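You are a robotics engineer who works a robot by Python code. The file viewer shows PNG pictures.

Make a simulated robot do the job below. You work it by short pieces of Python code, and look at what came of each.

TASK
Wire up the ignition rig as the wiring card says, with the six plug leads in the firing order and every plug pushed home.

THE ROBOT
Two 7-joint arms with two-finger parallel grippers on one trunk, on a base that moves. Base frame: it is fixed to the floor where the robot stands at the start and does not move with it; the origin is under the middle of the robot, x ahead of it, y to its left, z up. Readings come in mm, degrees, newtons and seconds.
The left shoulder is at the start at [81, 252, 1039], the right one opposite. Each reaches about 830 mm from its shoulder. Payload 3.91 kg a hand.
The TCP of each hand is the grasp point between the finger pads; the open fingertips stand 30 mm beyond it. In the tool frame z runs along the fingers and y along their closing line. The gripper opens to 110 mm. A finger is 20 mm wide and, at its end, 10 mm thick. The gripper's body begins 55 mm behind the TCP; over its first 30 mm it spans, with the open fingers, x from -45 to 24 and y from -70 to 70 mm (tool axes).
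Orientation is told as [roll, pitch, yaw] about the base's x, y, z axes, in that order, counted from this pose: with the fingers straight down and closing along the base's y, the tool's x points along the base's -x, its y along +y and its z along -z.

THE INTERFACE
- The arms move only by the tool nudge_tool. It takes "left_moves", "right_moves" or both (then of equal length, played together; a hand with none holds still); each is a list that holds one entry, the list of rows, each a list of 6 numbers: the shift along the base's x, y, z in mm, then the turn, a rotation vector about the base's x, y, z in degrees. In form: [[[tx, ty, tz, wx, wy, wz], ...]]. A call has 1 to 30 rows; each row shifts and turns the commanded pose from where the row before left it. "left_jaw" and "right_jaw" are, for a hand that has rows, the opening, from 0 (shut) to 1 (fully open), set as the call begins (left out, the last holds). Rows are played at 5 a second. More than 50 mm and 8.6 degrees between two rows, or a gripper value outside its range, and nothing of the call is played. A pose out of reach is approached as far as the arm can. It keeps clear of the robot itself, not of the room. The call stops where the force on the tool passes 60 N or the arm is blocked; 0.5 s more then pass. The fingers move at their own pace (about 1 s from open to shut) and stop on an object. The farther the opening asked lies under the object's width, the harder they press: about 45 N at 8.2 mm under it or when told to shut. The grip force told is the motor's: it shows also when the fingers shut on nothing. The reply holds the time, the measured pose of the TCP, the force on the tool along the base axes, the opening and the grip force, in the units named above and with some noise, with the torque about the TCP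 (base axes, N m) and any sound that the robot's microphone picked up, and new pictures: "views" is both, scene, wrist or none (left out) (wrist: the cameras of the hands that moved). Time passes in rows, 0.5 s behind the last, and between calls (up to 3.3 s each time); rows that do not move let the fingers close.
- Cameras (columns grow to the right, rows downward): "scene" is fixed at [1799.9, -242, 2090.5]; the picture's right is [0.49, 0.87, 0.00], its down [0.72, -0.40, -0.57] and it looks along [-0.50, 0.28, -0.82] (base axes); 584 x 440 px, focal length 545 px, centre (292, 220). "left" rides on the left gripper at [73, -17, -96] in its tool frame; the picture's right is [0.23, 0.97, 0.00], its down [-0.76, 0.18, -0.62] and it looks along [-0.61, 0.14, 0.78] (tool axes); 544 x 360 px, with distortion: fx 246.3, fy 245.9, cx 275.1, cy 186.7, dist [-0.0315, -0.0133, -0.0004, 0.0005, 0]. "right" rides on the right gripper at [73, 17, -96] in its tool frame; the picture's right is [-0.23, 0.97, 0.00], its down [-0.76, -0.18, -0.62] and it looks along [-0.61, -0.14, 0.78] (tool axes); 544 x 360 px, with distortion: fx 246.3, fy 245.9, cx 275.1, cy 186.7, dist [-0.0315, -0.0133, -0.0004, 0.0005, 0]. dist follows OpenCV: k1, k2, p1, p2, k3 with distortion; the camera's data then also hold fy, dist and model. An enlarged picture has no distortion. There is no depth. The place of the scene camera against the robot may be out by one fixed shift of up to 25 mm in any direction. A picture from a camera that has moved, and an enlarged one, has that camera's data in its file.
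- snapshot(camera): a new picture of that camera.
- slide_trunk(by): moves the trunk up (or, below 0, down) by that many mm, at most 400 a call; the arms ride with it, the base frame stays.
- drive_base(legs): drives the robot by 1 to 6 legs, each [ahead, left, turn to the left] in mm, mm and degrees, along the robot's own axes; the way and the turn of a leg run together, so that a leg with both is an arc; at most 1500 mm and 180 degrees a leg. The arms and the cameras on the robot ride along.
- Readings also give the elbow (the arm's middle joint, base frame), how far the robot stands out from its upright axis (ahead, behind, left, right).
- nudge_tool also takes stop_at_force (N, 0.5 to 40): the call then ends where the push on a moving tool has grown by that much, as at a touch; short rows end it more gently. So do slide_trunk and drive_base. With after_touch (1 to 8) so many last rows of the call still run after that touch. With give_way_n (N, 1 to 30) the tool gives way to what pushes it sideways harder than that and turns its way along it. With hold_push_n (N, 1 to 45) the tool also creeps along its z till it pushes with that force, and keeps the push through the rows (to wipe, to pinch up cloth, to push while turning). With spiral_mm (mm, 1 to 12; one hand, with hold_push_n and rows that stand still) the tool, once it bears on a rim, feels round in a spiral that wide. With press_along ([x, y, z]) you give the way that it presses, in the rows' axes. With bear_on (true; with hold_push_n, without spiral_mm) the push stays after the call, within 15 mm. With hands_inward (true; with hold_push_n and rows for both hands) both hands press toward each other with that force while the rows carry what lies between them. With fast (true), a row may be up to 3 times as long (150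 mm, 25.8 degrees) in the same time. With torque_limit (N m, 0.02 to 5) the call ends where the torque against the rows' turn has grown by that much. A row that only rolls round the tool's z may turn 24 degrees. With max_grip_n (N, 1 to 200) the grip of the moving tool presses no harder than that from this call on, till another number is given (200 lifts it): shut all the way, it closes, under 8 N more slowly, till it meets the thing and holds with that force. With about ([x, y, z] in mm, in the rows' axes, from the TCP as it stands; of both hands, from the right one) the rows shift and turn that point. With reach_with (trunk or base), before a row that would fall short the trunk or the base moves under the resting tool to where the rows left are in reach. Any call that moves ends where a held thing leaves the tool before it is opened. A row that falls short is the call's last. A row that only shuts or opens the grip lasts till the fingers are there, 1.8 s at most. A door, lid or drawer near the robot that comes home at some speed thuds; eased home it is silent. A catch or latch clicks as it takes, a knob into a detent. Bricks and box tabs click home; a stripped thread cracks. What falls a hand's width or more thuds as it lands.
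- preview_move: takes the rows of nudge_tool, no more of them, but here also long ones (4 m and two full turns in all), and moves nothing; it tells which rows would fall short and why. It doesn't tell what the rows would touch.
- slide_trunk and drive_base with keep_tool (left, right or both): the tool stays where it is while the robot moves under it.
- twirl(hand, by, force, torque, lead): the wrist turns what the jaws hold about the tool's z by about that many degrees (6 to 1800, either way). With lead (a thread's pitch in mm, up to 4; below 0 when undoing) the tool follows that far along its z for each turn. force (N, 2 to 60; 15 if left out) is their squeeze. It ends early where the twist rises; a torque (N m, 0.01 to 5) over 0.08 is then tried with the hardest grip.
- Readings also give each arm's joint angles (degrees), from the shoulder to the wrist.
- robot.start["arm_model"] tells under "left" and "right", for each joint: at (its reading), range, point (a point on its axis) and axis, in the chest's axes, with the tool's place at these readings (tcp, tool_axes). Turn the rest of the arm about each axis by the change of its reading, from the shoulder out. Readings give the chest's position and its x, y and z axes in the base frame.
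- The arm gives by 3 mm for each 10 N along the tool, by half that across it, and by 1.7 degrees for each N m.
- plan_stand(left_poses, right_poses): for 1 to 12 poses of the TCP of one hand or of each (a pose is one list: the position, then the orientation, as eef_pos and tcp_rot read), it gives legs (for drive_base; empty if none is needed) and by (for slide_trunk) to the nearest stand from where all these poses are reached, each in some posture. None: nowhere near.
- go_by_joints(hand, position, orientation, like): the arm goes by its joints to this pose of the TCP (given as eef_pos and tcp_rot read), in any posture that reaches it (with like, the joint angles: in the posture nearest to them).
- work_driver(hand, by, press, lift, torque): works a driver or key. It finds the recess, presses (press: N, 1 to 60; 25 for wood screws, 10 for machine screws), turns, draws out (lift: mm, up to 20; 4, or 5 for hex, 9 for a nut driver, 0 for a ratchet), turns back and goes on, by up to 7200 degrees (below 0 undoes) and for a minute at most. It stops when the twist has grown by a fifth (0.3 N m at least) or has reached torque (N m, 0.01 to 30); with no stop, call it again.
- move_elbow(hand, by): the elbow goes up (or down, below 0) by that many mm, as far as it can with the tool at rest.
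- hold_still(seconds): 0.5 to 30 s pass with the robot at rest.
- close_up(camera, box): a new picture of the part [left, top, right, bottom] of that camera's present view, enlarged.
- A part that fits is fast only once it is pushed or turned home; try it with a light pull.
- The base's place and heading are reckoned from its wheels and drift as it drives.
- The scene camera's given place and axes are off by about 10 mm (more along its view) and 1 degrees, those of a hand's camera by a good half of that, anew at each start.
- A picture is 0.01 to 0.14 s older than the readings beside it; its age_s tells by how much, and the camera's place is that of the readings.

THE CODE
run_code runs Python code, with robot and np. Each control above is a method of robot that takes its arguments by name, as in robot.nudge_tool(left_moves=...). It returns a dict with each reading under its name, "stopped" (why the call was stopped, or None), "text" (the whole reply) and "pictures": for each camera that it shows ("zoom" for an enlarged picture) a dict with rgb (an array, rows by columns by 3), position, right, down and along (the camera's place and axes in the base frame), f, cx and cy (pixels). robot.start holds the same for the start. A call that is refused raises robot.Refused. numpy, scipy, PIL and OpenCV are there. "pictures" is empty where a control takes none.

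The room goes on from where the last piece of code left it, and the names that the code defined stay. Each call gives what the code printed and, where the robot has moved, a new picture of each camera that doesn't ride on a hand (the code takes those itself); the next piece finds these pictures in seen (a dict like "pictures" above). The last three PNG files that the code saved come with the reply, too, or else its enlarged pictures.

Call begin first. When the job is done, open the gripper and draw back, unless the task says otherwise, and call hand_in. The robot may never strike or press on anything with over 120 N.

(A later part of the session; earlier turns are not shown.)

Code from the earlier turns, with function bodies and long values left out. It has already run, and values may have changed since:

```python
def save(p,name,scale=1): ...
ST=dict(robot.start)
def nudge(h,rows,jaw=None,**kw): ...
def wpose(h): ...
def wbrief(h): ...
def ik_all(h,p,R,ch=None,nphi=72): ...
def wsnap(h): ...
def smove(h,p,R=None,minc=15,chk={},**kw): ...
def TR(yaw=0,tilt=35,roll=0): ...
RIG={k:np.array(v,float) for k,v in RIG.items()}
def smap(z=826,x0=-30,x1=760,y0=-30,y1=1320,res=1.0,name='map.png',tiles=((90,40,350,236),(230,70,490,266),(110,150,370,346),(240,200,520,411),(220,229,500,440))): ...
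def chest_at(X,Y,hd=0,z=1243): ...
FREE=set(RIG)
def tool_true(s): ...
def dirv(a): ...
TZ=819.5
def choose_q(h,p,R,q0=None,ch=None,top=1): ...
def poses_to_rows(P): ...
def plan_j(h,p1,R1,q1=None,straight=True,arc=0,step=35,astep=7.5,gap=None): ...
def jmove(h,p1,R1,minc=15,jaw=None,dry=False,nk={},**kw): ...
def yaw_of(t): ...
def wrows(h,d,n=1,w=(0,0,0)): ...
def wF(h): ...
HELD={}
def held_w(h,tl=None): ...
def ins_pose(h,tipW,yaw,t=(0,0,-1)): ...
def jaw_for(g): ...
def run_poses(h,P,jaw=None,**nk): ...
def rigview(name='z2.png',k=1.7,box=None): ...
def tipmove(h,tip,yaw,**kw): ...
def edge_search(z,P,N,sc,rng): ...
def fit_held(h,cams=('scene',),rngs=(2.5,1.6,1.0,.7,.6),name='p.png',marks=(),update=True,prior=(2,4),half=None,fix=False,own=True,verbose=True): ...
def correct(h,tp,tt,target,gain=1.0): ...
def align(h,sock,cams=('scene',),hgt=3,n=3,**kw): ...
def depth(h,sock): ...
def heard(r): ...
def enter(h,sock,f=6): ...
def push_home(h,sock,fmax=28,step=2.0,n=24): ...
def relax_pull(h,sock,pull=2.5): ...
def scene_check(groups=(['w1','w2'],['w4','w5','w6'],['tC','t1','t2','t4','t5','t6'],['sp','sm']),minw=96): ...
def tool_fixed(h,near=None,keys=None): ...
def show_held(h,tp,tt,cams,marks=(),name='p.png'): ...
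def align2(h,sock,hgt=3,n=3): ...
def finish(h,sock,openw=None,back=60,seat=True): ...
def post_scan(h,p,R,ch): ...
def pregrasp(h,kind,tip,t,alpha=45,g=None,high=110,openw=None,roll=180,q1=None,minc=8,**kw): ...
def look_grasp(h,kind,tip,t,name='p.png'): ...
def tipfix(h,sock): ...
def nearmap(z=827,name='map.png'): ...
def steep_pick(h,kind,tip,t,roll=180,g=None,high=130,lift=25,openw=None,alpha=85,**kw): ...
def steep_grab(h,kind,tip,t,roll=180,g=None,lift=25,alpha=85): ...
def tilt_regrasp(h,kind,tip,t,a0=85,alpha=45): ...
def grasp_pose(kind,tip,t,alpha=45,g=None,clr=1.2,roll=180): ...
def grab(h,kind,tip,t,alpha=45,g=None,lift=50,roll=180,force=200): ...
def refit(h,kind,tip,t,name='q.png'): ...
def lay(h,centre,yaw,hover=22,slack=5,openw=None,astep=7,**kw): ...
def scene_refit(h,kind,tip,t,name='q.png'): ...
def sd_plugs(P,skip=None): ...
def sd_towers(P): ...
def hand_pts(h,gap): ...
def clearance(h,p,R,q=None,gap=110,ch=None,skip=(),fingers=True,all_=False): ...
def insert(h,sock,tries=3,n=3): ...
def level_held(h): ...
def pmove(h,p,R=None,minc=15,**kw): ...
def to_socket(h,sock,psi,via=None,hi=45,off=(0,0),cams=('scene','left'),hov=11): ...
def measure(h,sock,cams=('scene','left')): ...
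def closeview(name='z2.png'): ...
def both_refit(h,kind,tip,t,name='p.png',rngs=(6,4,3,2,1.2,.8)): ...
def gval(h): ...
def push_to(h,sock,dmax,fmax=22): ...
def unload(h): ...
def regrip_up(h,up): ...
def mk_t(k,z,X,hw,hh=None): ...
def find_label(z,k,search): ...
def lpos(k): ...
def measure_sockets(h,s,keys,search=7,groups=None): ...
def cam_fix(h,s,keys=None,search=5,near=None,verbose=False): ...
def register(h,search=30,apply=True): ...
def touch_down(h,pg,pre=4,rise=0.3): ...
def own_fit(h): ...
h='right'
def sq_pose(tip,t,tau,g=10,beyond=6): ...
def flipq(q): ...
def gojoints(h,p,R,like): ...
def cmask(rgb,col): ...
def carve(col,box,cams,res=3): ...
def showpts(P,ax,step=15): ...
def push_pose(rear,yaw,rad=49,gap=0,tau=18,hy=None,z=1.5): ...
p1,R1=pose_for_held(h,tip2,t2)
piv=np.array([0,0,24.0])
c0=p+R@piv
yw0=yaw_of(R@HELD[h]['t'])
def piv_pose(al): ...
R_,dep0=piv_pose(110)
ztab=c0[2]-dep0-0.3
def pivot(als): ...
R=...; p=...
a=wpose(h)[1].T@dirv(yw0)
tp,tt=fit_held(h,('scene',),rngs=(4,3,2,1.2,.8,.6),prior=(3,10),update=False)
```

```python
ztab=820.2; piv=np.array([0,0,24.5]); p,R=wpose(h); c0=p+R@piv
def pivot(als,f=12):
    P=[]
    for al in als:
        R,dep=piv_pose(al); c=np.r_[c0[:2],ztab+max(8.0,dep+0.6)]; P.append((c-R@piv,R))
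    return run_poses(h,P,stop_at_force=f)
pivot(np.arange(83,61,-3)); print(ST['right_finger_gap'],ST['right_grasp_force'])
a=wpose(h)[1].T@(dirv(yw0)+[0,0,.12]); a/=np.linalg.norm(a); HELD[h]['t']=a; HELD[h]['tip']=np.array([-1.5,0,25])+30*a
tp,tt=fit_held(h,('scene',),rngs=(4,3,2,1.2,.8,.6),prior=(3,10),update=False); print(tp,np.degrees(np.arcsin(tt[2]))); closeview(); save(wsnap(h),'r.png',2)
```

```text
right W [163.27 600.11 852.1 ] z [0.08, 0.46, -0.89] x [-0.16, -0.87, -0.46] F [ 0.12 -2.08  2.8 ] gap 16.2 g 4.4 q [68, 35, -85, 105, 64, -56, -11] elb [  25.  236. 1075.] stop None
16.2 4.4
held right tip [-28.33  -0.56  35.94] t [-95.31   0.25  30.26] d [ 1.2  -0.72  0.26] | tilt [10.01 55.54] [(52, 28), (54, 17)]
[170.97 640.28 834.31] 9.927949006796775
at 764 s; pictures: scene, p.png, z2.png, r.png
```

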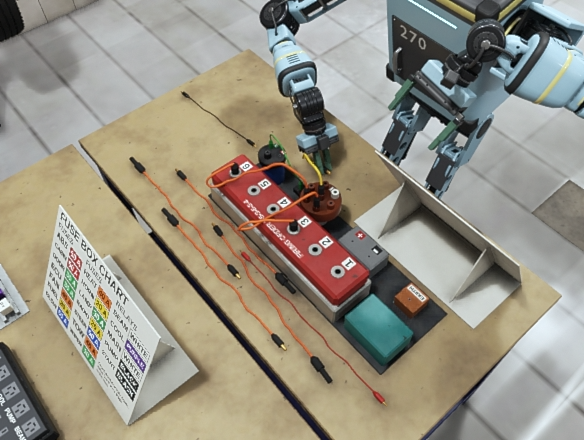

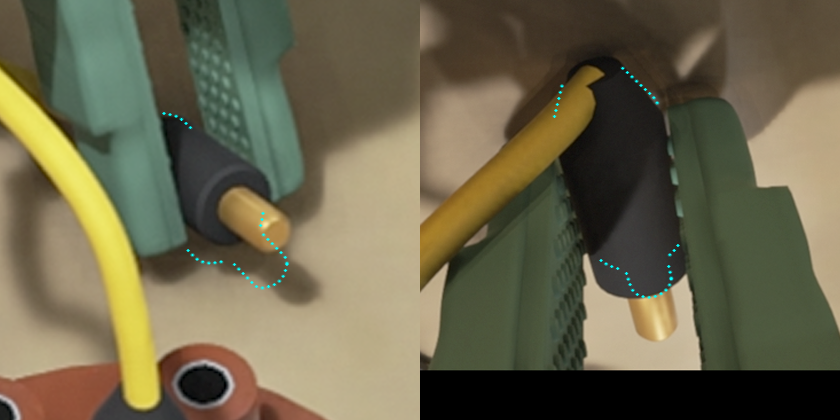

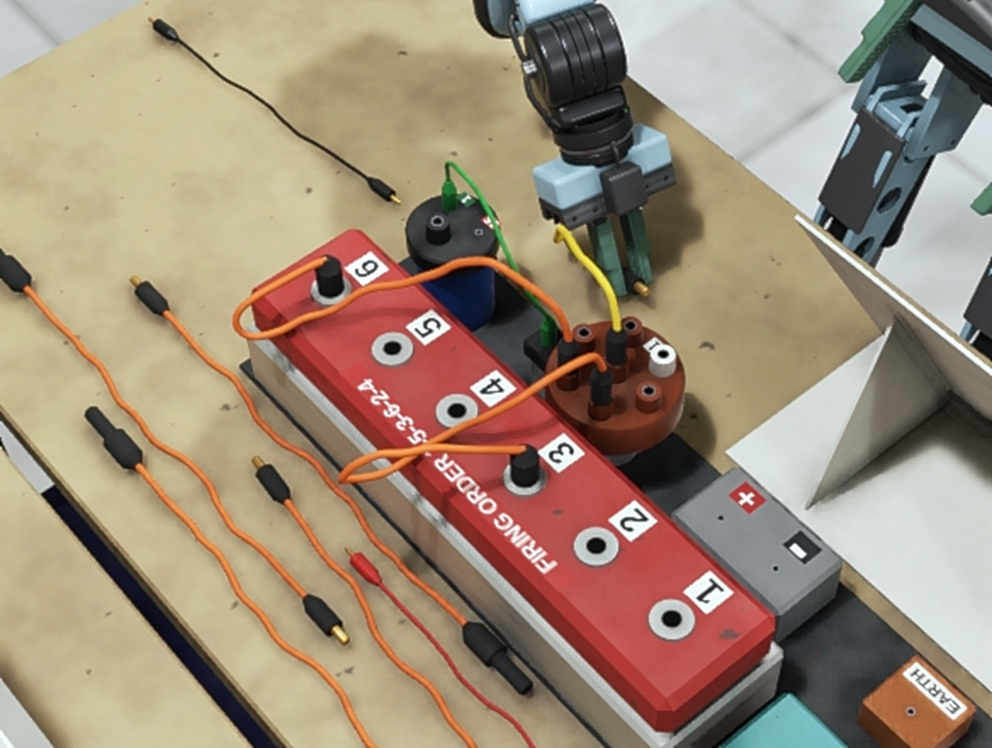

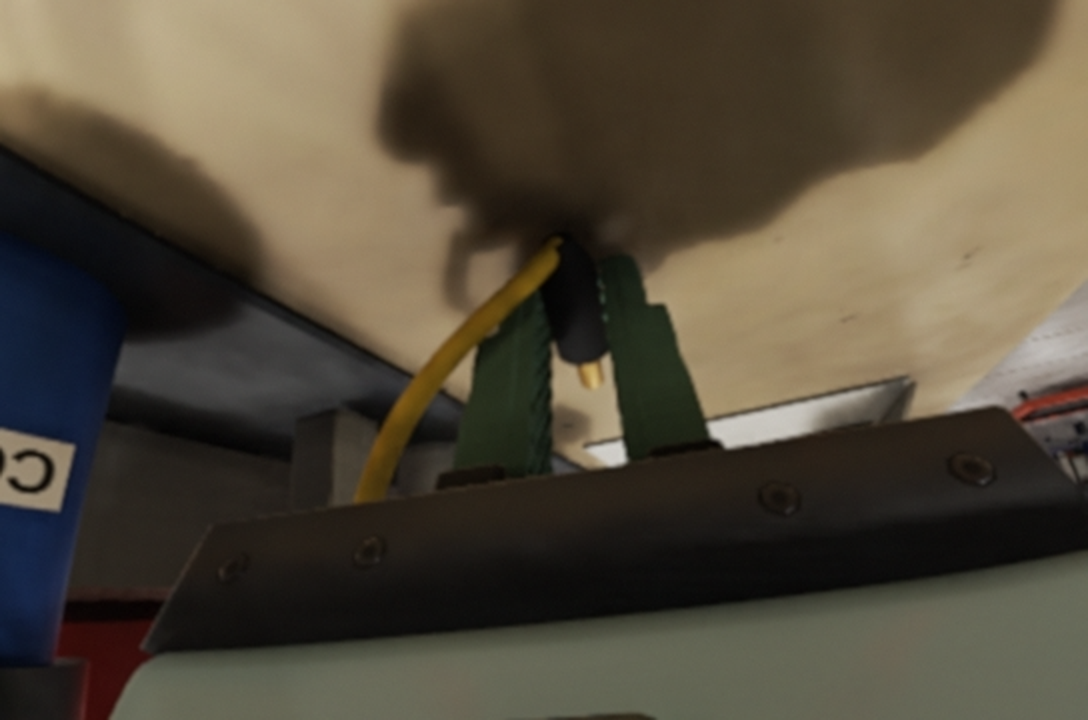

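```python
nudge(h,[[0]*6]*3,jaw=jaw_for(19.3),max_grip_n=200); print(ST['right_finger_gap']); HELD.pop(h,None)
tipL,tL=both_refit(h,'pin',np.array([170.5,643,828.]),dirv(80))
```

```text
19.3
refit [168.35 639.01 828.  ] yaw 83.9 moved [-2.15 -3.99 -0.  ] [(59, 2), (81, 40)] body centre in tool [ 2.75 -1.21 25.38]
at 765 s; pictures: scene, p.png
```

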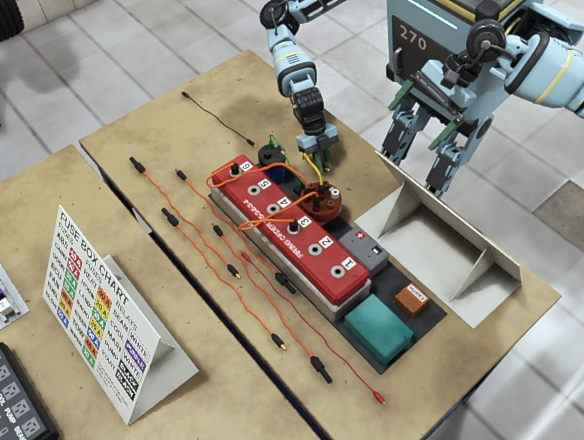

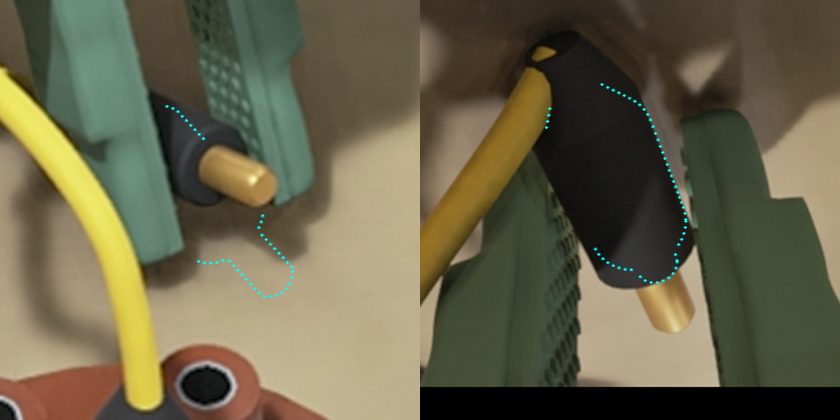

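```python
nudge(h,[[0]*6]*3,jaw=0.0,max_grip_n=200); print(ST['right_finger_gap'],wF(h))
p,R=wpose(h); a=R.T@(dirv(80)*np.cos(np.radians(30))+[0,0,np.sin(np.radians(30))]); a[1]=0; a/=np.linalg.norm(a)
HELD[h]=dict(kind='pin',tip=np.array([5,0,22.])+30*a,t=a)
for i in range(2): tp,tt=fit_held(h,('scene',),rngs=(6,4,3,2,1.2,.8,.6) if i==0 else (2,1.2,.8),prior=(5,10))
print(tp,np.degrees(np.arcsin(tt[2])))
```

```text
14.9 [ 0.83 -0.4  -0.6 ]
held right tip [-22.96  -0.98  21.94] t [-94.03  -6.44  33.42] d [ 2.02 -0.98  1.14] | tilt [13.79 55.03] [(22, 17), (45, 29)]
held right tip [-22.79  -0.91  22.11] t [-90.84  -3.09  41.69] d [0.17 0.08 0.18] | tilt [12.   55.95] [(20, 9), (43, 27)]
[168.73 629.91 842.56] 2.937409351249452
at 766 s; pictures: scene, p.png
```

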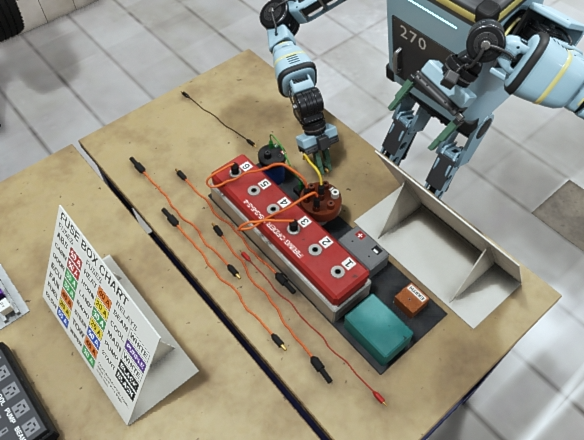

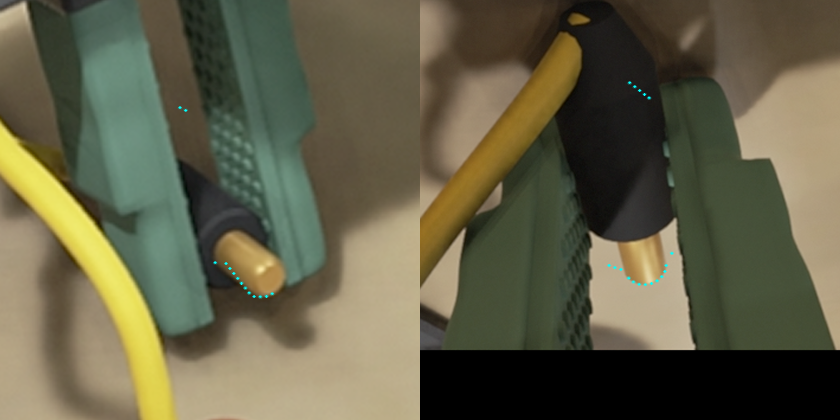

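```python
nudge(h,[[0]*6]*3,jaw=0.0,max_grip_n=4); print(ST['right_finger_gap'],ST['right_grasp_force'])
piv=np.array([1.5,0,22.]); p,R=wpose(h); c0=p+R@piv; print(c0, clearance(h,*(lambda R_:(np.r_[c0[:2],834]-R_@piv,R_))(TR(yw0,49,180)),gap=16,all_=True))
z0=c0[2]; P=[]
for al,f in zip(np.arange(59,40,-3),np.linspace(0.15,1,7)):
    R,dep=piv_pose(al); c=np.r_[c0[:2],max(ztab+dep+0.9,z0)]; P.append((c-R@piv,R))
run_poses(h,P,stop_at_force=12); print(ST['right_finger_gap'],ST['right_grasp_force'])
nudge(h,[[0]*6]*3,jaw=0.0,max_grip_n=200); nudge(h,wrows(h,[0,0,25],4)+[[0]*6])
a=np.array([-np.sin(np.radians(68)),0,np.cos(np.radians(68))]); HELD[h]=dict(kind='pin',tip=piv+24.4*a,t=a)
tp,tt=fit_held(h,('scene','left'),rngs=(4,3,2,1.2,.8,.6),prior=(3,6),update=False,half=45); print(tp,np.degrees(np.arcsin(tt[2])))
```

```text
16.2 5.4
[166.31 606.57 831.52] [(2.8, 'table', [10.0, -8.0, 30.0]), (32.0, 'coil', [-24.0, -70.0, -70.0]), (55.0, 'plugs', [24.0, -70.0, -55.0])]
right W [162.43 594.86 848.5 ] z [0.12, 0.75, -0.65] x [-0.11, -0.65, -0.76] F [-1.09  1.49  4.1 ] gap 16.3 g 5.8 q [60, 42, -82, 103, 81, -32, -35] elb [ -19.  203. 1059.] stop None
16.3 5.8
held right tip [-20.37  -1.43  25.7 ] t [-93.06  -1.45  36.58] d [ 0.75 -1.43 -5.44] | tilt [ 9.39 49.85] [(12, 9), (35, 23), (52, 27)]
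[168.44 626.63 870.75] 27.705272081129976
at 771 s; pictures: scene, p.png
```

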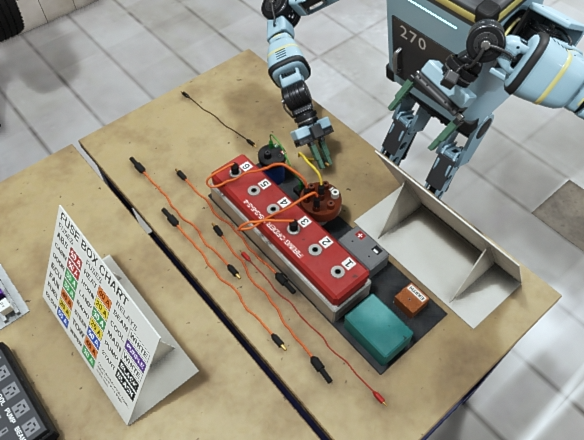

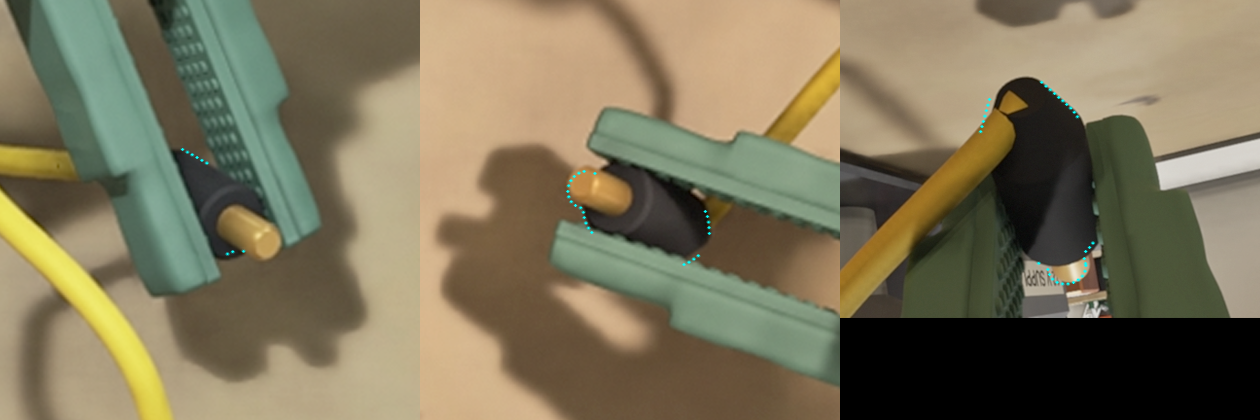

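```python
tp,tt=fit_held(h,('scene','left'),rngs=(2,1.2,.8,.6),prior=(3,6),update=True,half=45); level_held(h); print(HELD[h],gval(h))
p,R=wpose(h); smove(h,[165,580,960],R,step=20)
p1,R1=ins_pose(h,[190,560,990],80)
qs=choose_q(h,p1,R1,top=5); print([q.round() for q in qs])
print(jmove(h,p1,R1,dry=True,step=20,astep=6))
for psi in (85,95,105):
    pp,RR=ins_pose(h,RIG['coil']-[0,0,8],psi); print(psi,clearance(h,pp,RR,gap=16,all_=True),post_scan(h,pp,RR,chest_at(-238,654)))
```

```text
held right tip [-21.93   0.15  35.02] t [-87.3   -1.72  48.74] d [-0.81  0.15  3.88] | tilt [10.06 52.9 ] [(35, 6), (40, 9), (39, 13)]
{'kind': 'pin', 'tip': array([-21.93,   0.29,  35.02]), 't': array([-0.87, -0.  ,  0.49])} 5.5947383259889065
right W [163.1  579.91 960.9 ] z [0.13, 0.75, -0.65] x [-0.11, -0.65, -0.76] F [-0.5  -0.39 -0.1 ] gap 15.3 g 45.1 q [68, 49, -76, 116, 82, -42, -23] elb [ -15.  173. 1105.] stop None
[array([ 67.,  56., -66., 115., 106., -39., 137.]), array([ 72.,  57., -73., 115., 109., -36., 135.]), array([ 61.,  55., -60., 115., 103., -42., 138.]), array([ 78.,  58., -81., 115., 113., -32., 133.]), array([ 57.,  53., -54., 115., 100., -46., 139.])]
{'ok': True, 'clear': (58.2, 'plugs', [-24.0, -70.0, -55.0]), 'other': 313, 'margin': 28, 'jump': 5, 'q1': [67, 56, -66, 115, 106, -39, 137], 'n': 31}
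{'ok': True, 'clear': (58.2, 'plugs', [-24.0, -70.0, -55.0]), 'other': 313, 'margin': 28, 'jump': 5, 'q1': [67, 56, -66, 115, 106, -39, 137], 'n': 31}
85 [(4.1, 'plugs', [-10.0, -20.0, 10.0]), (4.9, 'towers', [-10.0, -8.0, 30.0]), (22.9, 'coil', [-10.0, -8.0, 30.0])] (159, 64, 175, [81, 43, -83, 77, -42, 50, -81])
95 [(4.9, 'towers', [-10.0, -8.0, 30.0]), (5.4, 'plugs', [-10.0, -20.0, 10.0]), (22.9, 'coil', [-10.0, -8.0, 30.0])] (134, 53, 172, [87, 37, -94, 66, -31, 60, -93])
105 [(4.9, 'towers', [-10.0, -8.0, 30.0]), (7.7, 'plugs', [-10.0, -19.0, 20.0]), (22.9, 'coil', [-10.0, -8.0, 30.0])] (105, 42, 159, [91, 30, -102, 53, -23, 73, -104])
at 772 s; pictures: scene, p.png
```

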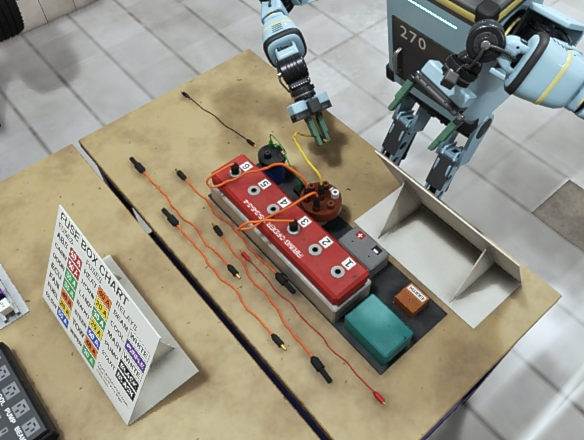

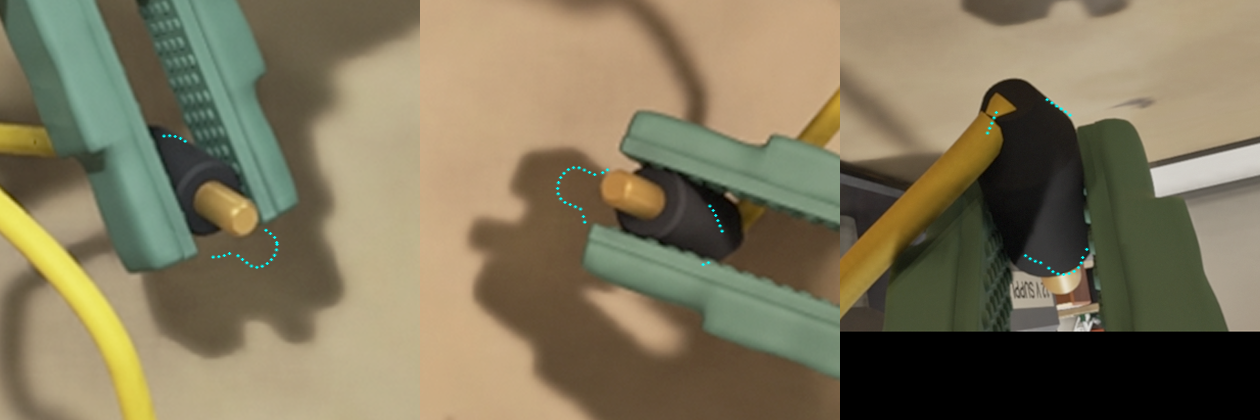

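```python
HELD[h]=dict(kind='pin',tip=np.array([-20.4,0,25.5]),t=np.array([-0.93,0,0.366]))
p1,R1=ins_pose(h,[200,560,990],88)
Q,E,m=ik_all(h,p1,R1,nphi=90); q0=np.array(ST['right_joint angles'])
i=np.argsort(np.linalg.norm(Q-np.array([75,50,-80,105,-50,35,-70]),axis=1))[:3]; print(Q[i].round(),m[i].round())
P,c=plan_j(h,p1,R1,q1=Q[i[0]],step=20,astep=6); print(c)
for p_,R_ in P[::4]: print(p_.round(),'z',R_[:,2].round(2),'x',R_[:,0].round(2))
rows=poses_to_rows(P); print(len(rows)); print(robot.preview_move(right_moves=[rows[:30]])['text'])
```

```text
[[ 72.  54. -76. 105. -47.  40. -73.]
 [ 77.  54. -82. 105. -41.  38. -77.]
 [ 67.  53. -69. 105. -51.  43. -70.]] [39. 39. 39.]
{'ok': False, 'clear': (48.2, 'plugs', [-24.0, 70.0, -55.0]), 'other': 333, 'margin': 18, 'jump': 65, 'q1': [72, 54, -76, 105, -47, 40, -73], 'n': 33}
[163. 580. 961.] z [ 0.13  0.75 -0.65] x [-0.11 -0.65 -0.76]
[168. 575. 968.] z [ 0.37  0.74 -0.56] x [ 0.2  -0.65 -0.73]
[172. 571. 975.] z [ 0.52  0.75 -0.4 ] x [ 0.5  -0.65 -0.56]
[176. 567. 982.] z [ 0.58  0.78 -0.24] x [ 0.73 -0.63 -0.28]
[181. 562. 989.] z [ 0.56  0.83 -0.1 ] x [ 0.83 -0.55  0.08]
[185. 558. 996.] z [ 0.46  0.89 -0.02] x [ 0.8  -0.41  0.44]
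[ 189.  554. 1002.] z [ 0.32  0.95 -0.03] x [ 0.64 -0.2   0.74]
[ 194.  549. 1009.] z [ 0.18  0.98 -0.13] x [0.39 0.05 0.92]
[ 198.  545. 1017.] z [ 0.06  0.95 -0.31] x [0.09 0.31 0.95]
33
every row is in reach
at 776 s; pictures: scene
```

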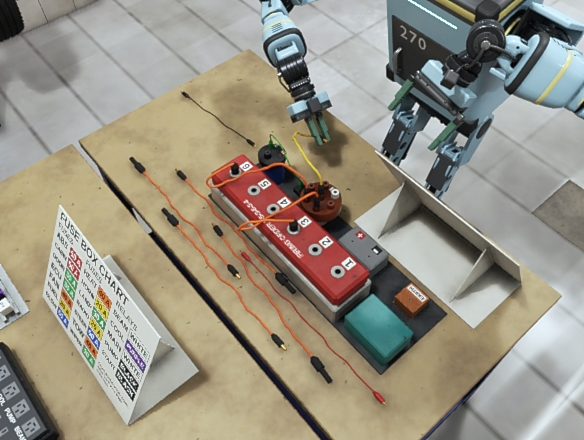

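```python
r=nudge(h,rows[:30],stop_at_force=6); wbrief(h)
if not r['stopped']:
    print(robot.preview_move(right_moves=[rows[30:]])['text']); r=nudge(h,rows[30:]+[[0]*6]); wbrief(h)
tp,tt=fit_held(h,('scene','left'),rngs=(4,3,2,1.2,.8,.6),prior=(3,4),update=False,half=45); closeview()
```

```text
right W [ 198.11  550.32 1012.7 ] z [0.11, 0.97, -0.21] x [0.25, 0.18, 0.95] F [-0.71  0.48 -0.3 ] gap 15.3 g 45.0 q [58, 53, -64, 105, -43, 36, -67] elb [ -50.  157. 1086.] stop None
every row is in reach
right W [ 200.84  545.36 1016.7 ] z [0.03, 0.93, -0.37] x [0.02, 0.37, 0.93] F [-0.56  0.24  0.8 ] gap 15.3 g 45.1 q [66, 52, -67, 104, -53, 43, -68] elb [ -31.  153. 1110.] stop None
held right tip [-20.6   -0.77  26.71] t [-91.98  -1.47  39.21] d [-0.2  -0.77  1.21] | tilt [-0.82  1.53] [(18, 17), (48, 6), (45, 34)]
at 788 s; pictures: scene, p.png, z2.png
```

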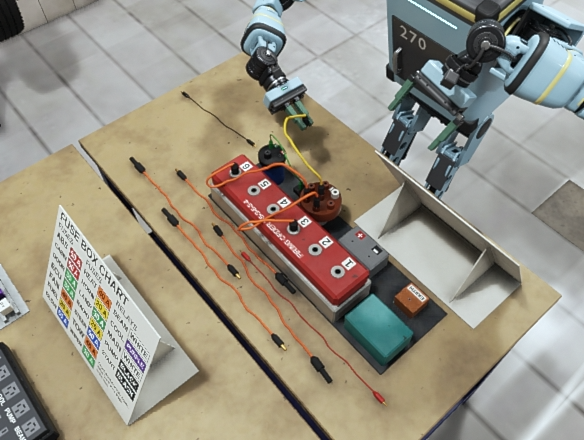

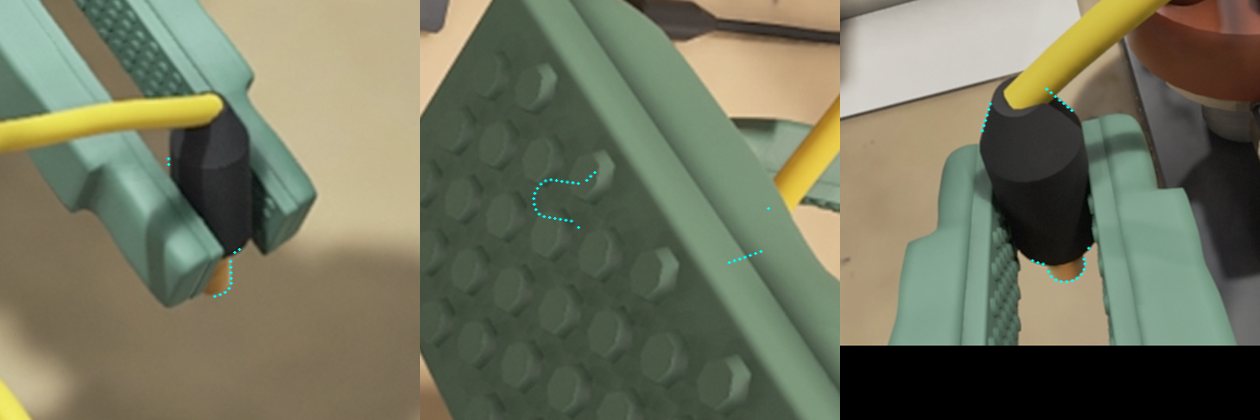

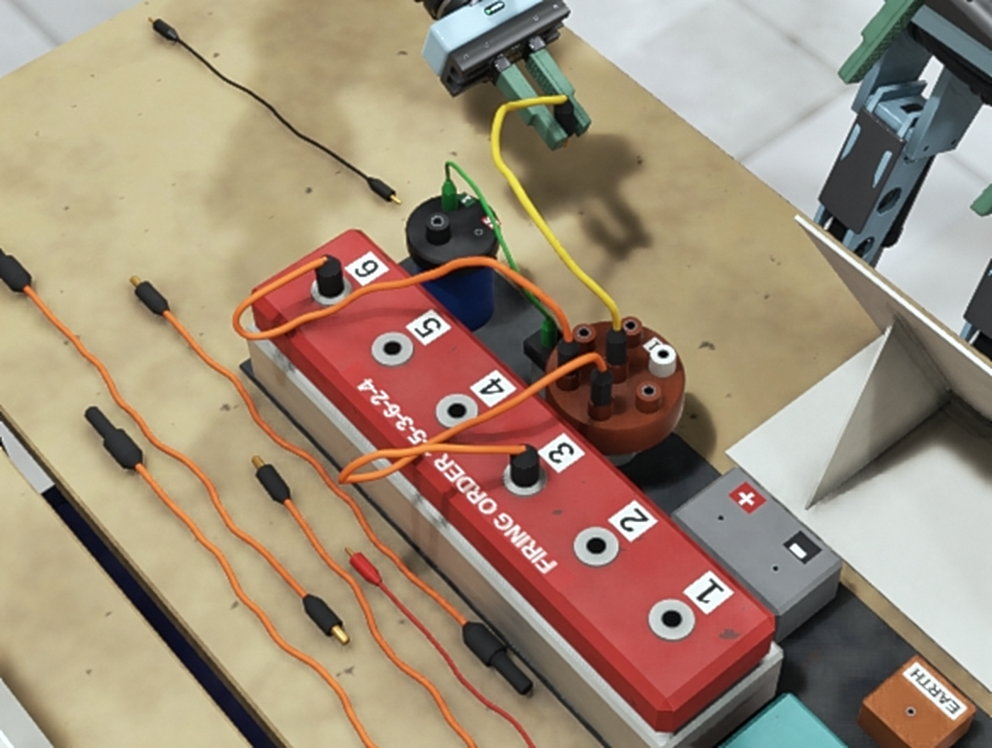

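```python
HELD[h]=dict(kind='pin',tip=np.array([-20.6,-0.3,26.3]),t=np.array([-0.924,0,0.382]))
for v in ([240,505,1020],[322,500,1012],[320,518,978]): tipmove(h,v,98,step=15,minc=5,stop_at_force=4)
tipmove(h,RIG['coil']+[0,0,11],98,step=8,minc=3); robot.hold_still(seconds=.5)
tp,tt=measure(h,'coil'); closeview(); save(wsnap(h),'r.png',2)
```

```text
right W [ 241.27  488.38 1050.4 ] z [-0.13, 0.92, -0.37] x [-0.05, 0.37, 0.93] F [-0.24 -0.56  0.  ] gap 15.3 g 45.0 q [71, 49, -62, 87, -45, 68, -79] elb [  -8.  170. 1122.] stop None
right W [ 326.03  483.47 1042.1 ] z [-0.13, 0.91, -0.39] x [-0.06, 0.38, 0.92] F [ 0.17  0.27 -0.7 ] gap 15.3 g 44.6 q [79, 35, -64, 58, -45, 80, -87] elb [  54.  239. 1131.] stop None
right W [ 322.67  500.51 1005.9 ] z [-0.12, 0.91, -0.39] x [-0.05, 0.38, 0.92] F [ 0.48  0.3  -0.5 ] gap 15.3 g 44.6 q [76, 33, -65, 58, -46, 76, -89] elb [  52.  247. 1117.] stop None
right W [313.2  516.02 989.  ] z [-0.13, 0.92, -0.38] x [-0.06, 0.38, 0.92] F [-0.24 -0.15 -0.2 ] gap 15.3 g 44.6 q [74, 32, -65, 59, -47, 74, -90] elb [  46.  252. 1104.] stop None
held right tip [-19.97  -0.5   24.29] t [-93.78   0.37  34.71] d [-0.13  0.17 -0.17] | tilt [ 0.94 -1.98] [(3, 3), (44, 44), (52, 39)]
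offset [-0.73  1.94 10.52]
at 799 s; pictures: scene, p.png, z2.png, r.png
```

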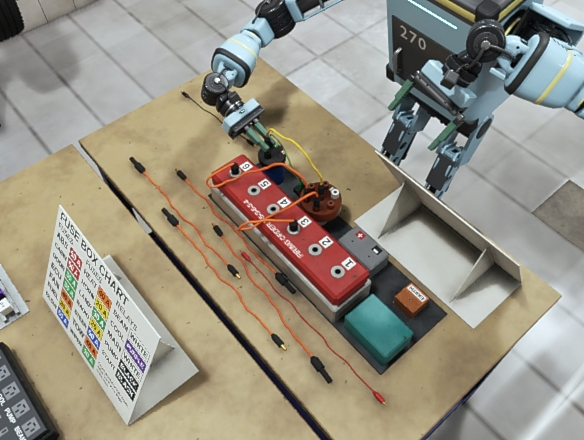

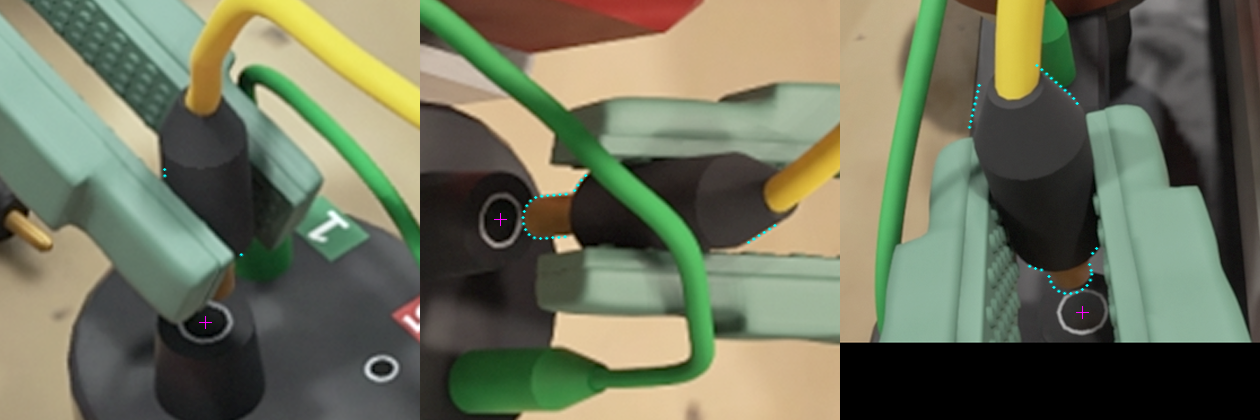

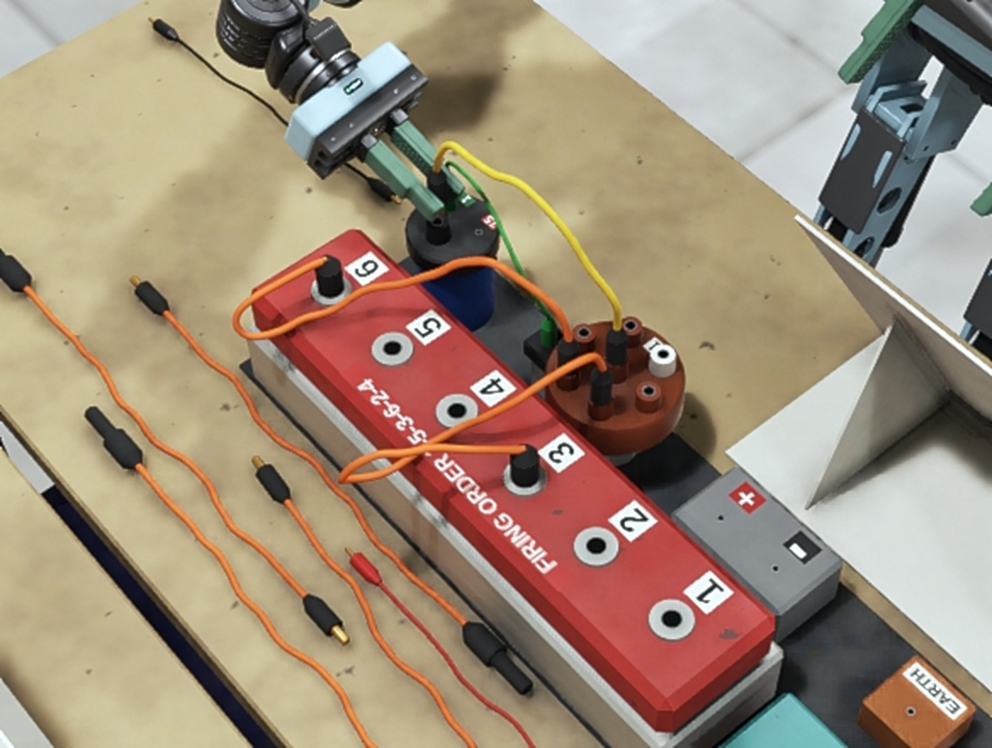

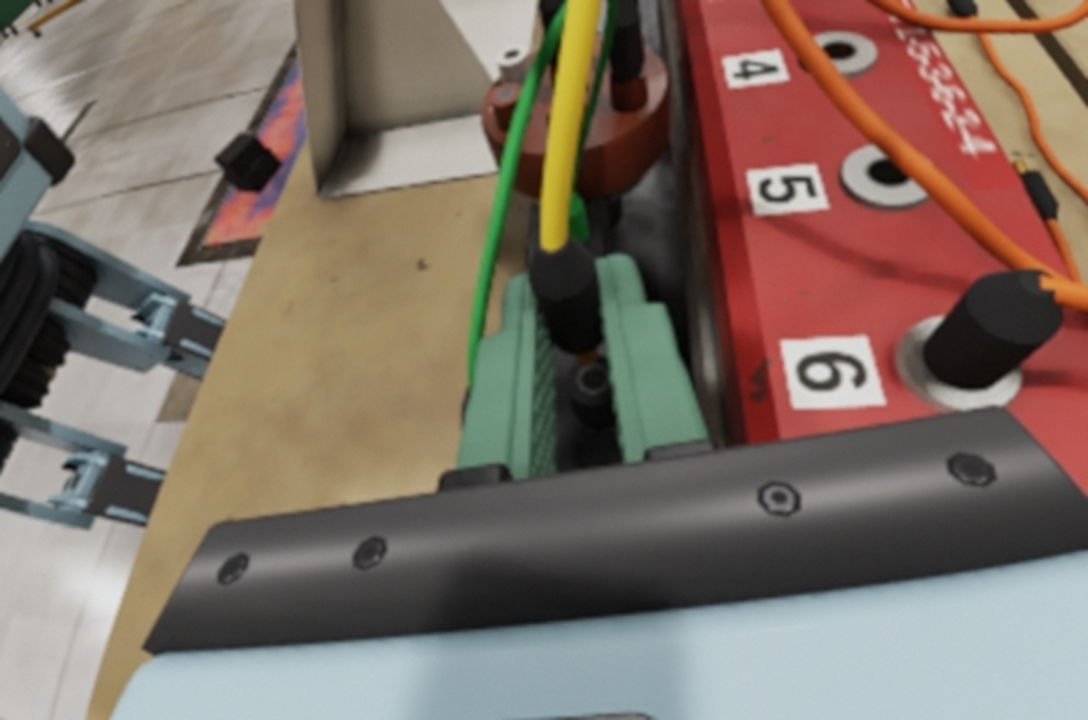

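```python
correct(h,tp,tt*[1,.7,1],RIG['coil']+[0,0,4.5])
tp,tt=measure(h,'coil')
correct(h,tp,np.array([0,0,-1.]),RIG['coil']+[0,0,2.5],0.9)
print(tipfix(h,'coil'))
r=nudge(h,wrows(h,[0,0,-10],12),stop_at_force=6); print(r['stopped'],wF(h),heard(r),tipfix(h,'coil'))
tp,tt=held_w(h,tool_fixed(h,RIG['coil'],FREE-{'coil'})); show_held(h,tp,tt,('scene','left','right'),marks=[RIG['coil']])
```

```text
held right tip [-19.95  -0.61  24.59] t [-92.93  -0.99  36.92] d [ 0.16 -0.03  0.14] | tilt [-1.34  1.05] [(4, 2), (48, 48), (49, 37)]
offset [-0.73  0.7   4.65]
[0.03 0.14 2.48]
None [-0.96 -2.75  3.6 ] [] [-0.   -0.29 -5.3 ]
at 803 s; pictures: scene, p.png
```

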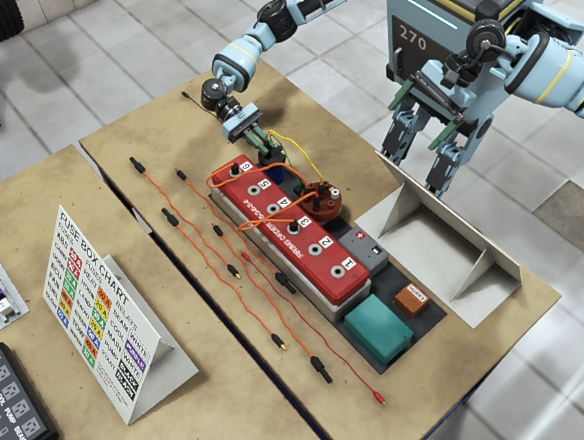

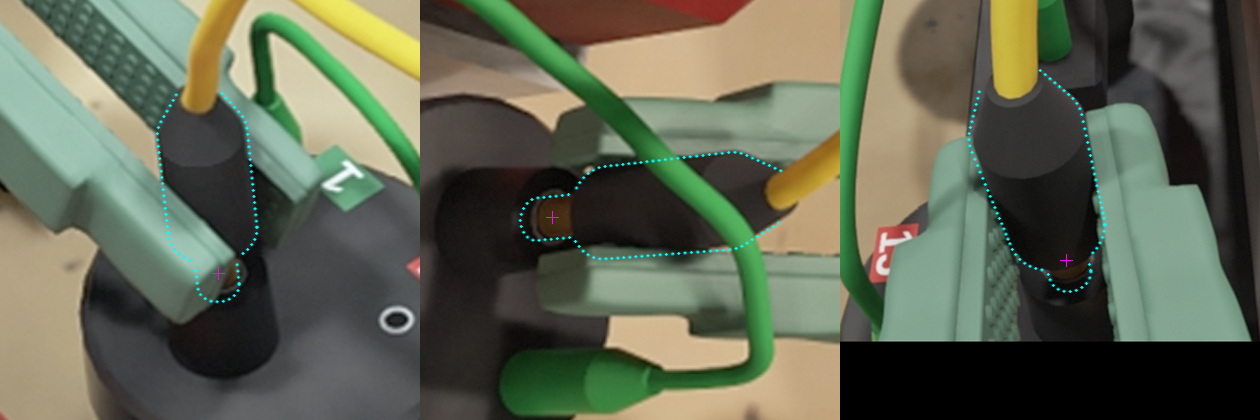

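```python
for i in range(5):
    F=wF(h); lat=np.clip(F[:2]*0.12,-0.5,0.5)*(np.abs(F[:2])>1.0); r=nudge(h,wrows(h,[lat[0],lat[1],-1.2],2)+[[0]*6]*2); e=tipfix(h,'coil'); print(e,wF(h),heard(r))
    if wF(h)[2]>10: break
tp,tt=held_w(h,tool_fixed(h,RIG['coil'],FREE-{'coil'})); show_held(h,tp,tt,('scene','left','right'),marks=[RIG['coil']])
```

```text
[ 0.08 -0.12 -5.78] [-0.65 -0.57  3.3 ] []
[ 0.04 -0.14 -6.17] [-1.  -1.2  5.6] []
[-0.17 -0.22 -8.59] [ 1.09 -1.49  2.9 ] []
[-0.1  -0.25 -9.06] [ 0.79 -1.42  4.1 ] []
[-0.1  -0.27 -9.71] [-0.25 -1.48  7.4 ] []
at 808 s; pictures: scene, p.png
```

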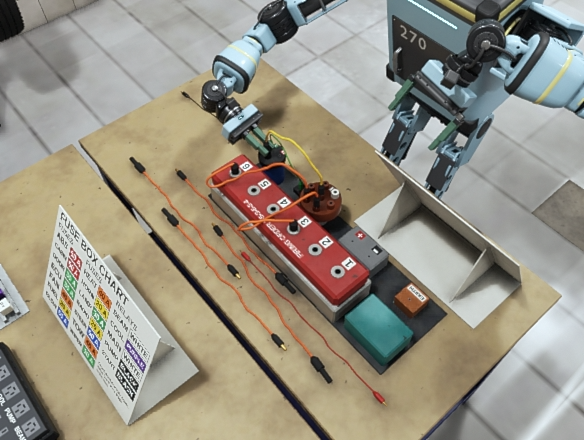

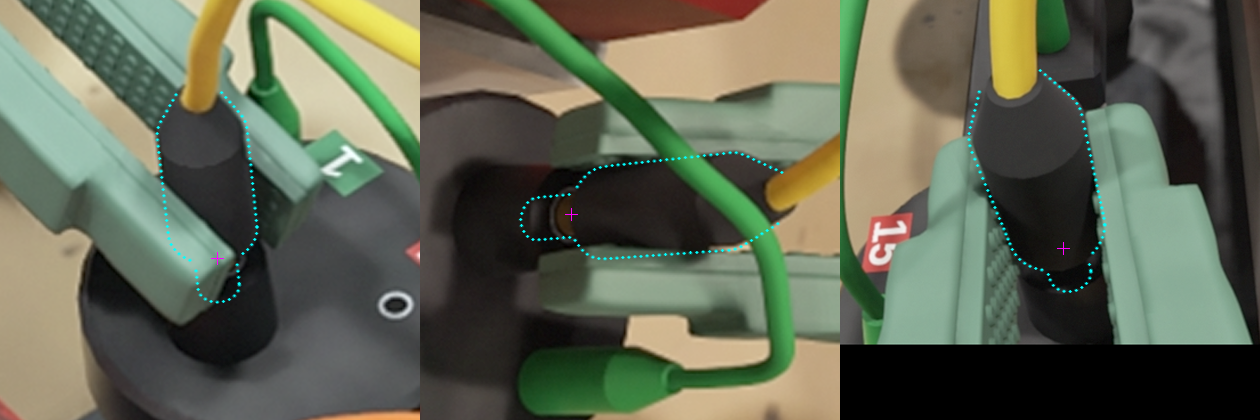

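```python
regrip_up(h,11)
tp,tt=measure(h,'coil')
```

```text
regrip gap 15.5 F [-0.22 -0.05  0.2 ]
held right tip [-30.81   0.18  28.6 ] t [-92.92   1.12  36.95] d [ 0.12  0.35 -0.78] | tilt [-0.08  1.07] [(32, 14), (46, 12), (38, 23)]
offset [  0.37  -0.15 -10.24]
at 816 s; pictures: scene, p.png
```

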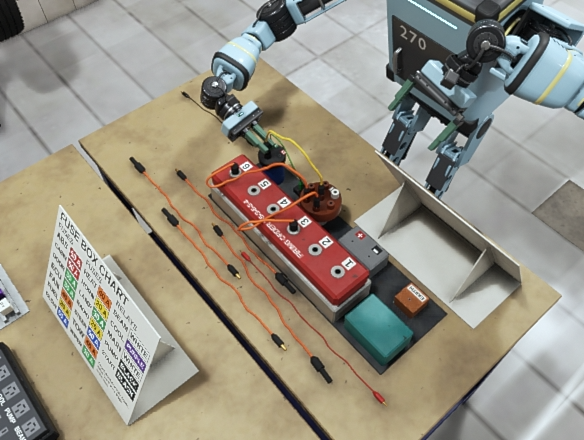

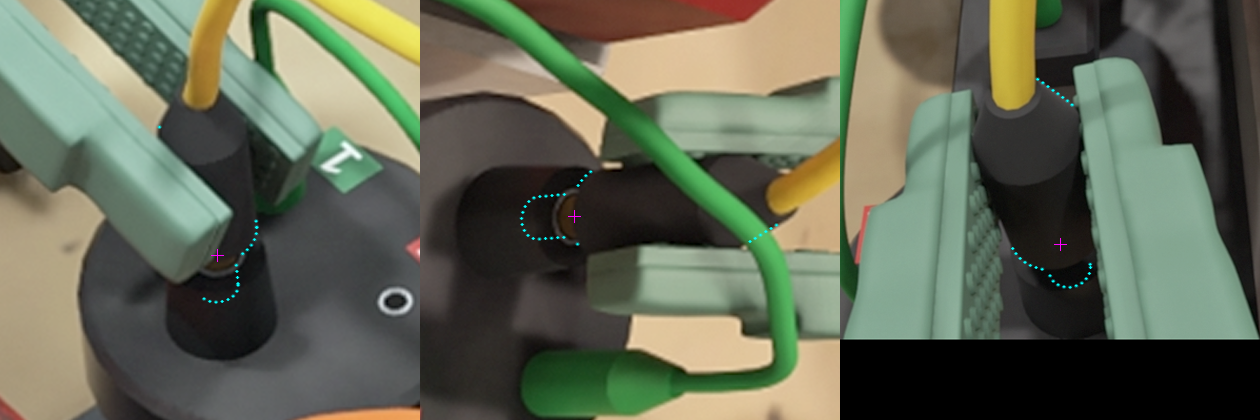

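```python
sn=push_home(h,'coil',fmax=30,step=2); print(sn,tipfix(h,'coil'))
if sn:
    ok=finish(h,'coil',seat=False,openw=22,back=60); print(ok)
closeview()
```

```text
d 9.1 F [ 0.33 -1.21  4.  ] []
  d 9.4 F [ 0.69 -0.57  7.8 ] []
  d 9.9 F [ 0.71 -2.64 10.6 ] []
  d 10.2 F [-2.03 -0.75 12.9 ] []
  d 11.0 F [-2.26 -1.31 15.9 ] []
  d 11.4 F [-3.12 -1.01 17.2 ] []
  d 15.4 F [-2.21 -1.53 15.  ] ['heard: snap']
True [  0.39   0.15 -16.34]
pull: depth 15.4 F [ 0.35  1.46 -3.  ]
right W [321.49 457.42 994.4 ] z [-0.13, 0.93, -0.35] x [-0.04, 0.35, 0.93] F [ 0.88 -0.62  0.4 ] gap 22.2 g 0.1 q [74, 34, -62, 51, -45, 83, -94] elb [  46.  242. 1110.] stop None
[]
True
at 831 s; pictures: scene, z2.png
```

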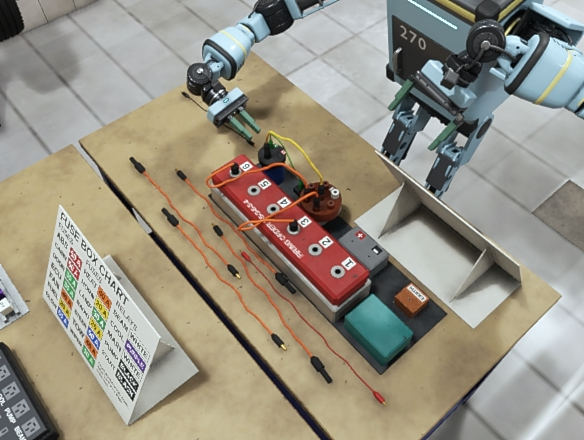

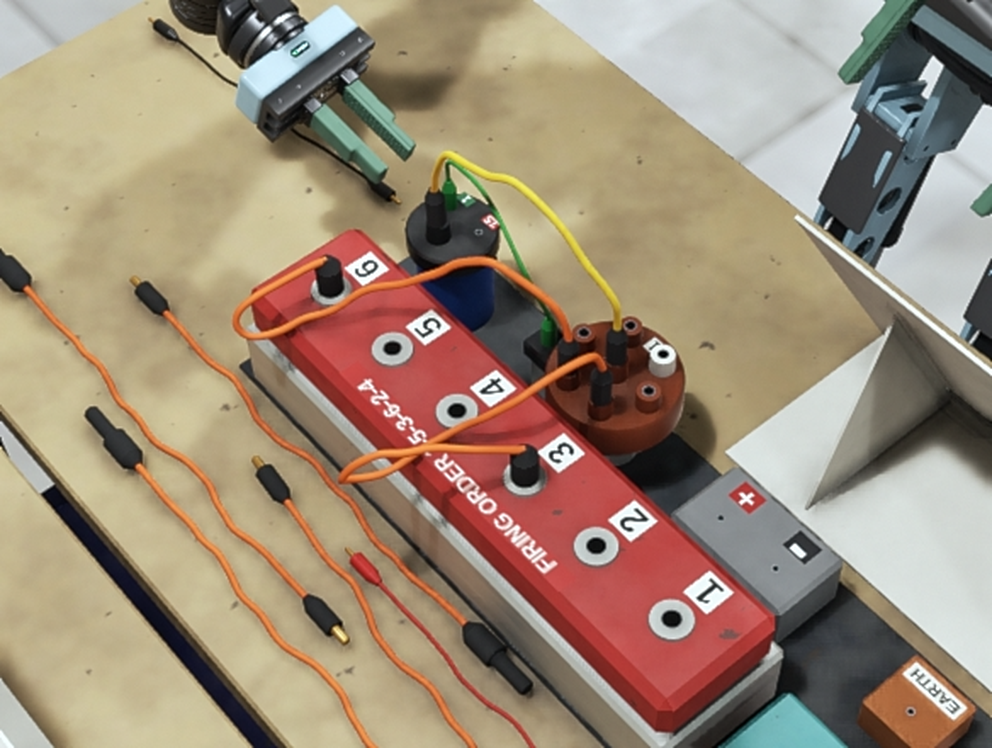

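```python
smove(h,[300,400,1080],None,step=25)
jmove(h,[190,400,1150],TR(15,35,0),jaw=0.8)
smap(z=827,x0=-30,x1=700,y0=-20,y1=1320,res=1.2)
for nm,kind,tip,yw in (('A','boot',(574,182),-90),('B','pin',(497,312),-90),('C','boot',(607,410),-90),('D','pin',(527,543),-90)):
    for cz in (1243,1150,1050):
        out=[]
        for al in (90,110,125,135,145):
            best=None
            for dy in (0,25):
                pg,Rg=grasp_pose(kind,np.r_[tip,TZ+8.5],dirv(yw+dy),al,g=14,roll=180)
                b=post_scan(h,pg,Rg,chest_at(300,-210,90,cz)); cl=clearance(h,pg,Rg,gap=36,skip=('table',))[0]
                out.append((al,dy,b and b[1:3],round(cl)))
        print(nm,cz,[o for o in out if o[2]])
```

```text
right W [ 300.29  398.42 1079.7 ] z [-0.14, 0.92, -0.36] x [-0.04, 0.35, 0.93] F [-0.6  -0.37 -0.5 ] gap 22.2 g 0.1 q [79, 45, -61, 62, -41, 87, -86] elb [  19.  187. 1151.] stop None
right W [ 188.95  401.31 1151.6 ] z [0.56, 0.15, -0.81] x [0.79, 0.21, 0.58] F [ 0.61 -0.04  0.5 ] gap 88.5 g 0.0 q [106, 68, -79, 133, -107, 77, 53] elb [ -65.  107. 1251.] stop None
A 1243 [(90, 0, (44, 195), 181), (90, 25, (44, 194), 166), (110, 0, (30, 126), 207), (110, 25, (31, 186), 212), (125, 0, (24, 167), 232), (125, 25, (26, 153), 221), (135, 0, (23, 145), 233), (135, 25, (26, 144), 227), (145, 0, (24, 83), 234), (145, 25, (27, 105), 233)]
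A 1150 [(90, 0, (31, 180), 181), (90, 25, (30, 176), 166), (110, 0, (16, 185), 207), (110, 25, (16, 190), 212), (125, 0, (8, 167), 232), (125, 25, (10, 165), 221), (135, 25, (8, 144), 227), (145, 25, (9, 35), 233)]
A 1050 [(90, 0, (21, 175), 181), (90, 25, (20, 186), 166), (110, 25, (7, 181), 212)]
B 1243 [(90, 0, (43, 164), 53), (90, 25, (44, 163), 44), (110, 0, (50, 182), 97), (110, 25, (47, 183), 90), (125, 0, (47, 139), 128), (125, 25, (43, 161), 124), (135, 0, (43, 111), 129), (135, 25, (45, 136), 125), (145, 0, (43, 111), 130), (145, 25, (45, 114), 126)]
B 1150 [(90, 0, (40, 161), 53), (90, 25, (39, 159), 44), (110, 0, (40, 172), 97), (110, 25, (41, 175), 90), (125, 0, (30, 162), 128), (125, 25, (32, 160), 124), (135, 0, (26, 139), 129), (135, 25, (28, 138), 125), (145, 0, (24, 112), 130), (145, 25, (26, 112), 126)]
B 1050 [(90, 0, (32, 149), 53), (90, 25, (32, 156), 44), (110, 0, (30, 166), 97), (110, 25, (30, 169), 90), (125, 0, (19, 161), 128), (125, 25, (20, 154), 124), (135, 0, (14, 134), 129), (135, 25, (15, 138), 125), (145, 0, (10, 106), 130), (145, 25, (12, 112), 126)]
C 1243 [(110, 0, (45, 118), 68), (110, 25, (43, 109), 78), (125, 0, (44, 134), 79), (125, 25, (47, 112), 78), (135, 0, (54, 139), 88), (135, 25, (51, 120), 74), (145, 0, (55, 113), 93), (145, 25, (50, 112), 74)]
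C 1150 [(90, 0, (33, 96), 63), (90, 25, (38, 108), 49), (110, 0, (41, 105), 68), (110, 25, (41, 99), 78), (125, 0, (45, 124), 79), (125, 25, (45, 106), 78), (135, 0, (52, 133), 88), (135, 25, (47, 114), 74), (145, 0, (50, 106), 93), (145, 25, (37, 102), 74)]
C 1050 [(90, 0, (33, 75), 63), (90, 25, (34, 87), 49), (110, 0, (42, 92), 68), (110, 25, (35, 86), 78), (125, 0, (44, 117), 79), (125, 25, (49, 99), 78), (135, 0, (40, 120), 88), (135, 25, (44, 109), 74), (145, 0, (35, 97), 93), (145, 25, (40, 94), 74)]
D 1243 []
D 1150 [(125, 0, (36, 79), -17), (125, 25, (33, 91), -11), (135, 0, (43, 89), -17), (135, 25, (46, 113), -5), (145, 0, (50, 101), -17), (145, 25, (45, 107), 0)]
D 1050 [(110, 0, (29, 68), -17), (110, 25, (31, 77), -20), (125, 0, (35, 79), -17), (125, 25, (45, 98), -11), (135, 0, (42, 89), -17), (135, 25, (54, 92), -5), (145, 0, (41, 101), -17), (145, 25, (52, 91), 0)]
at 836 s; pictures: scene, map.png
```

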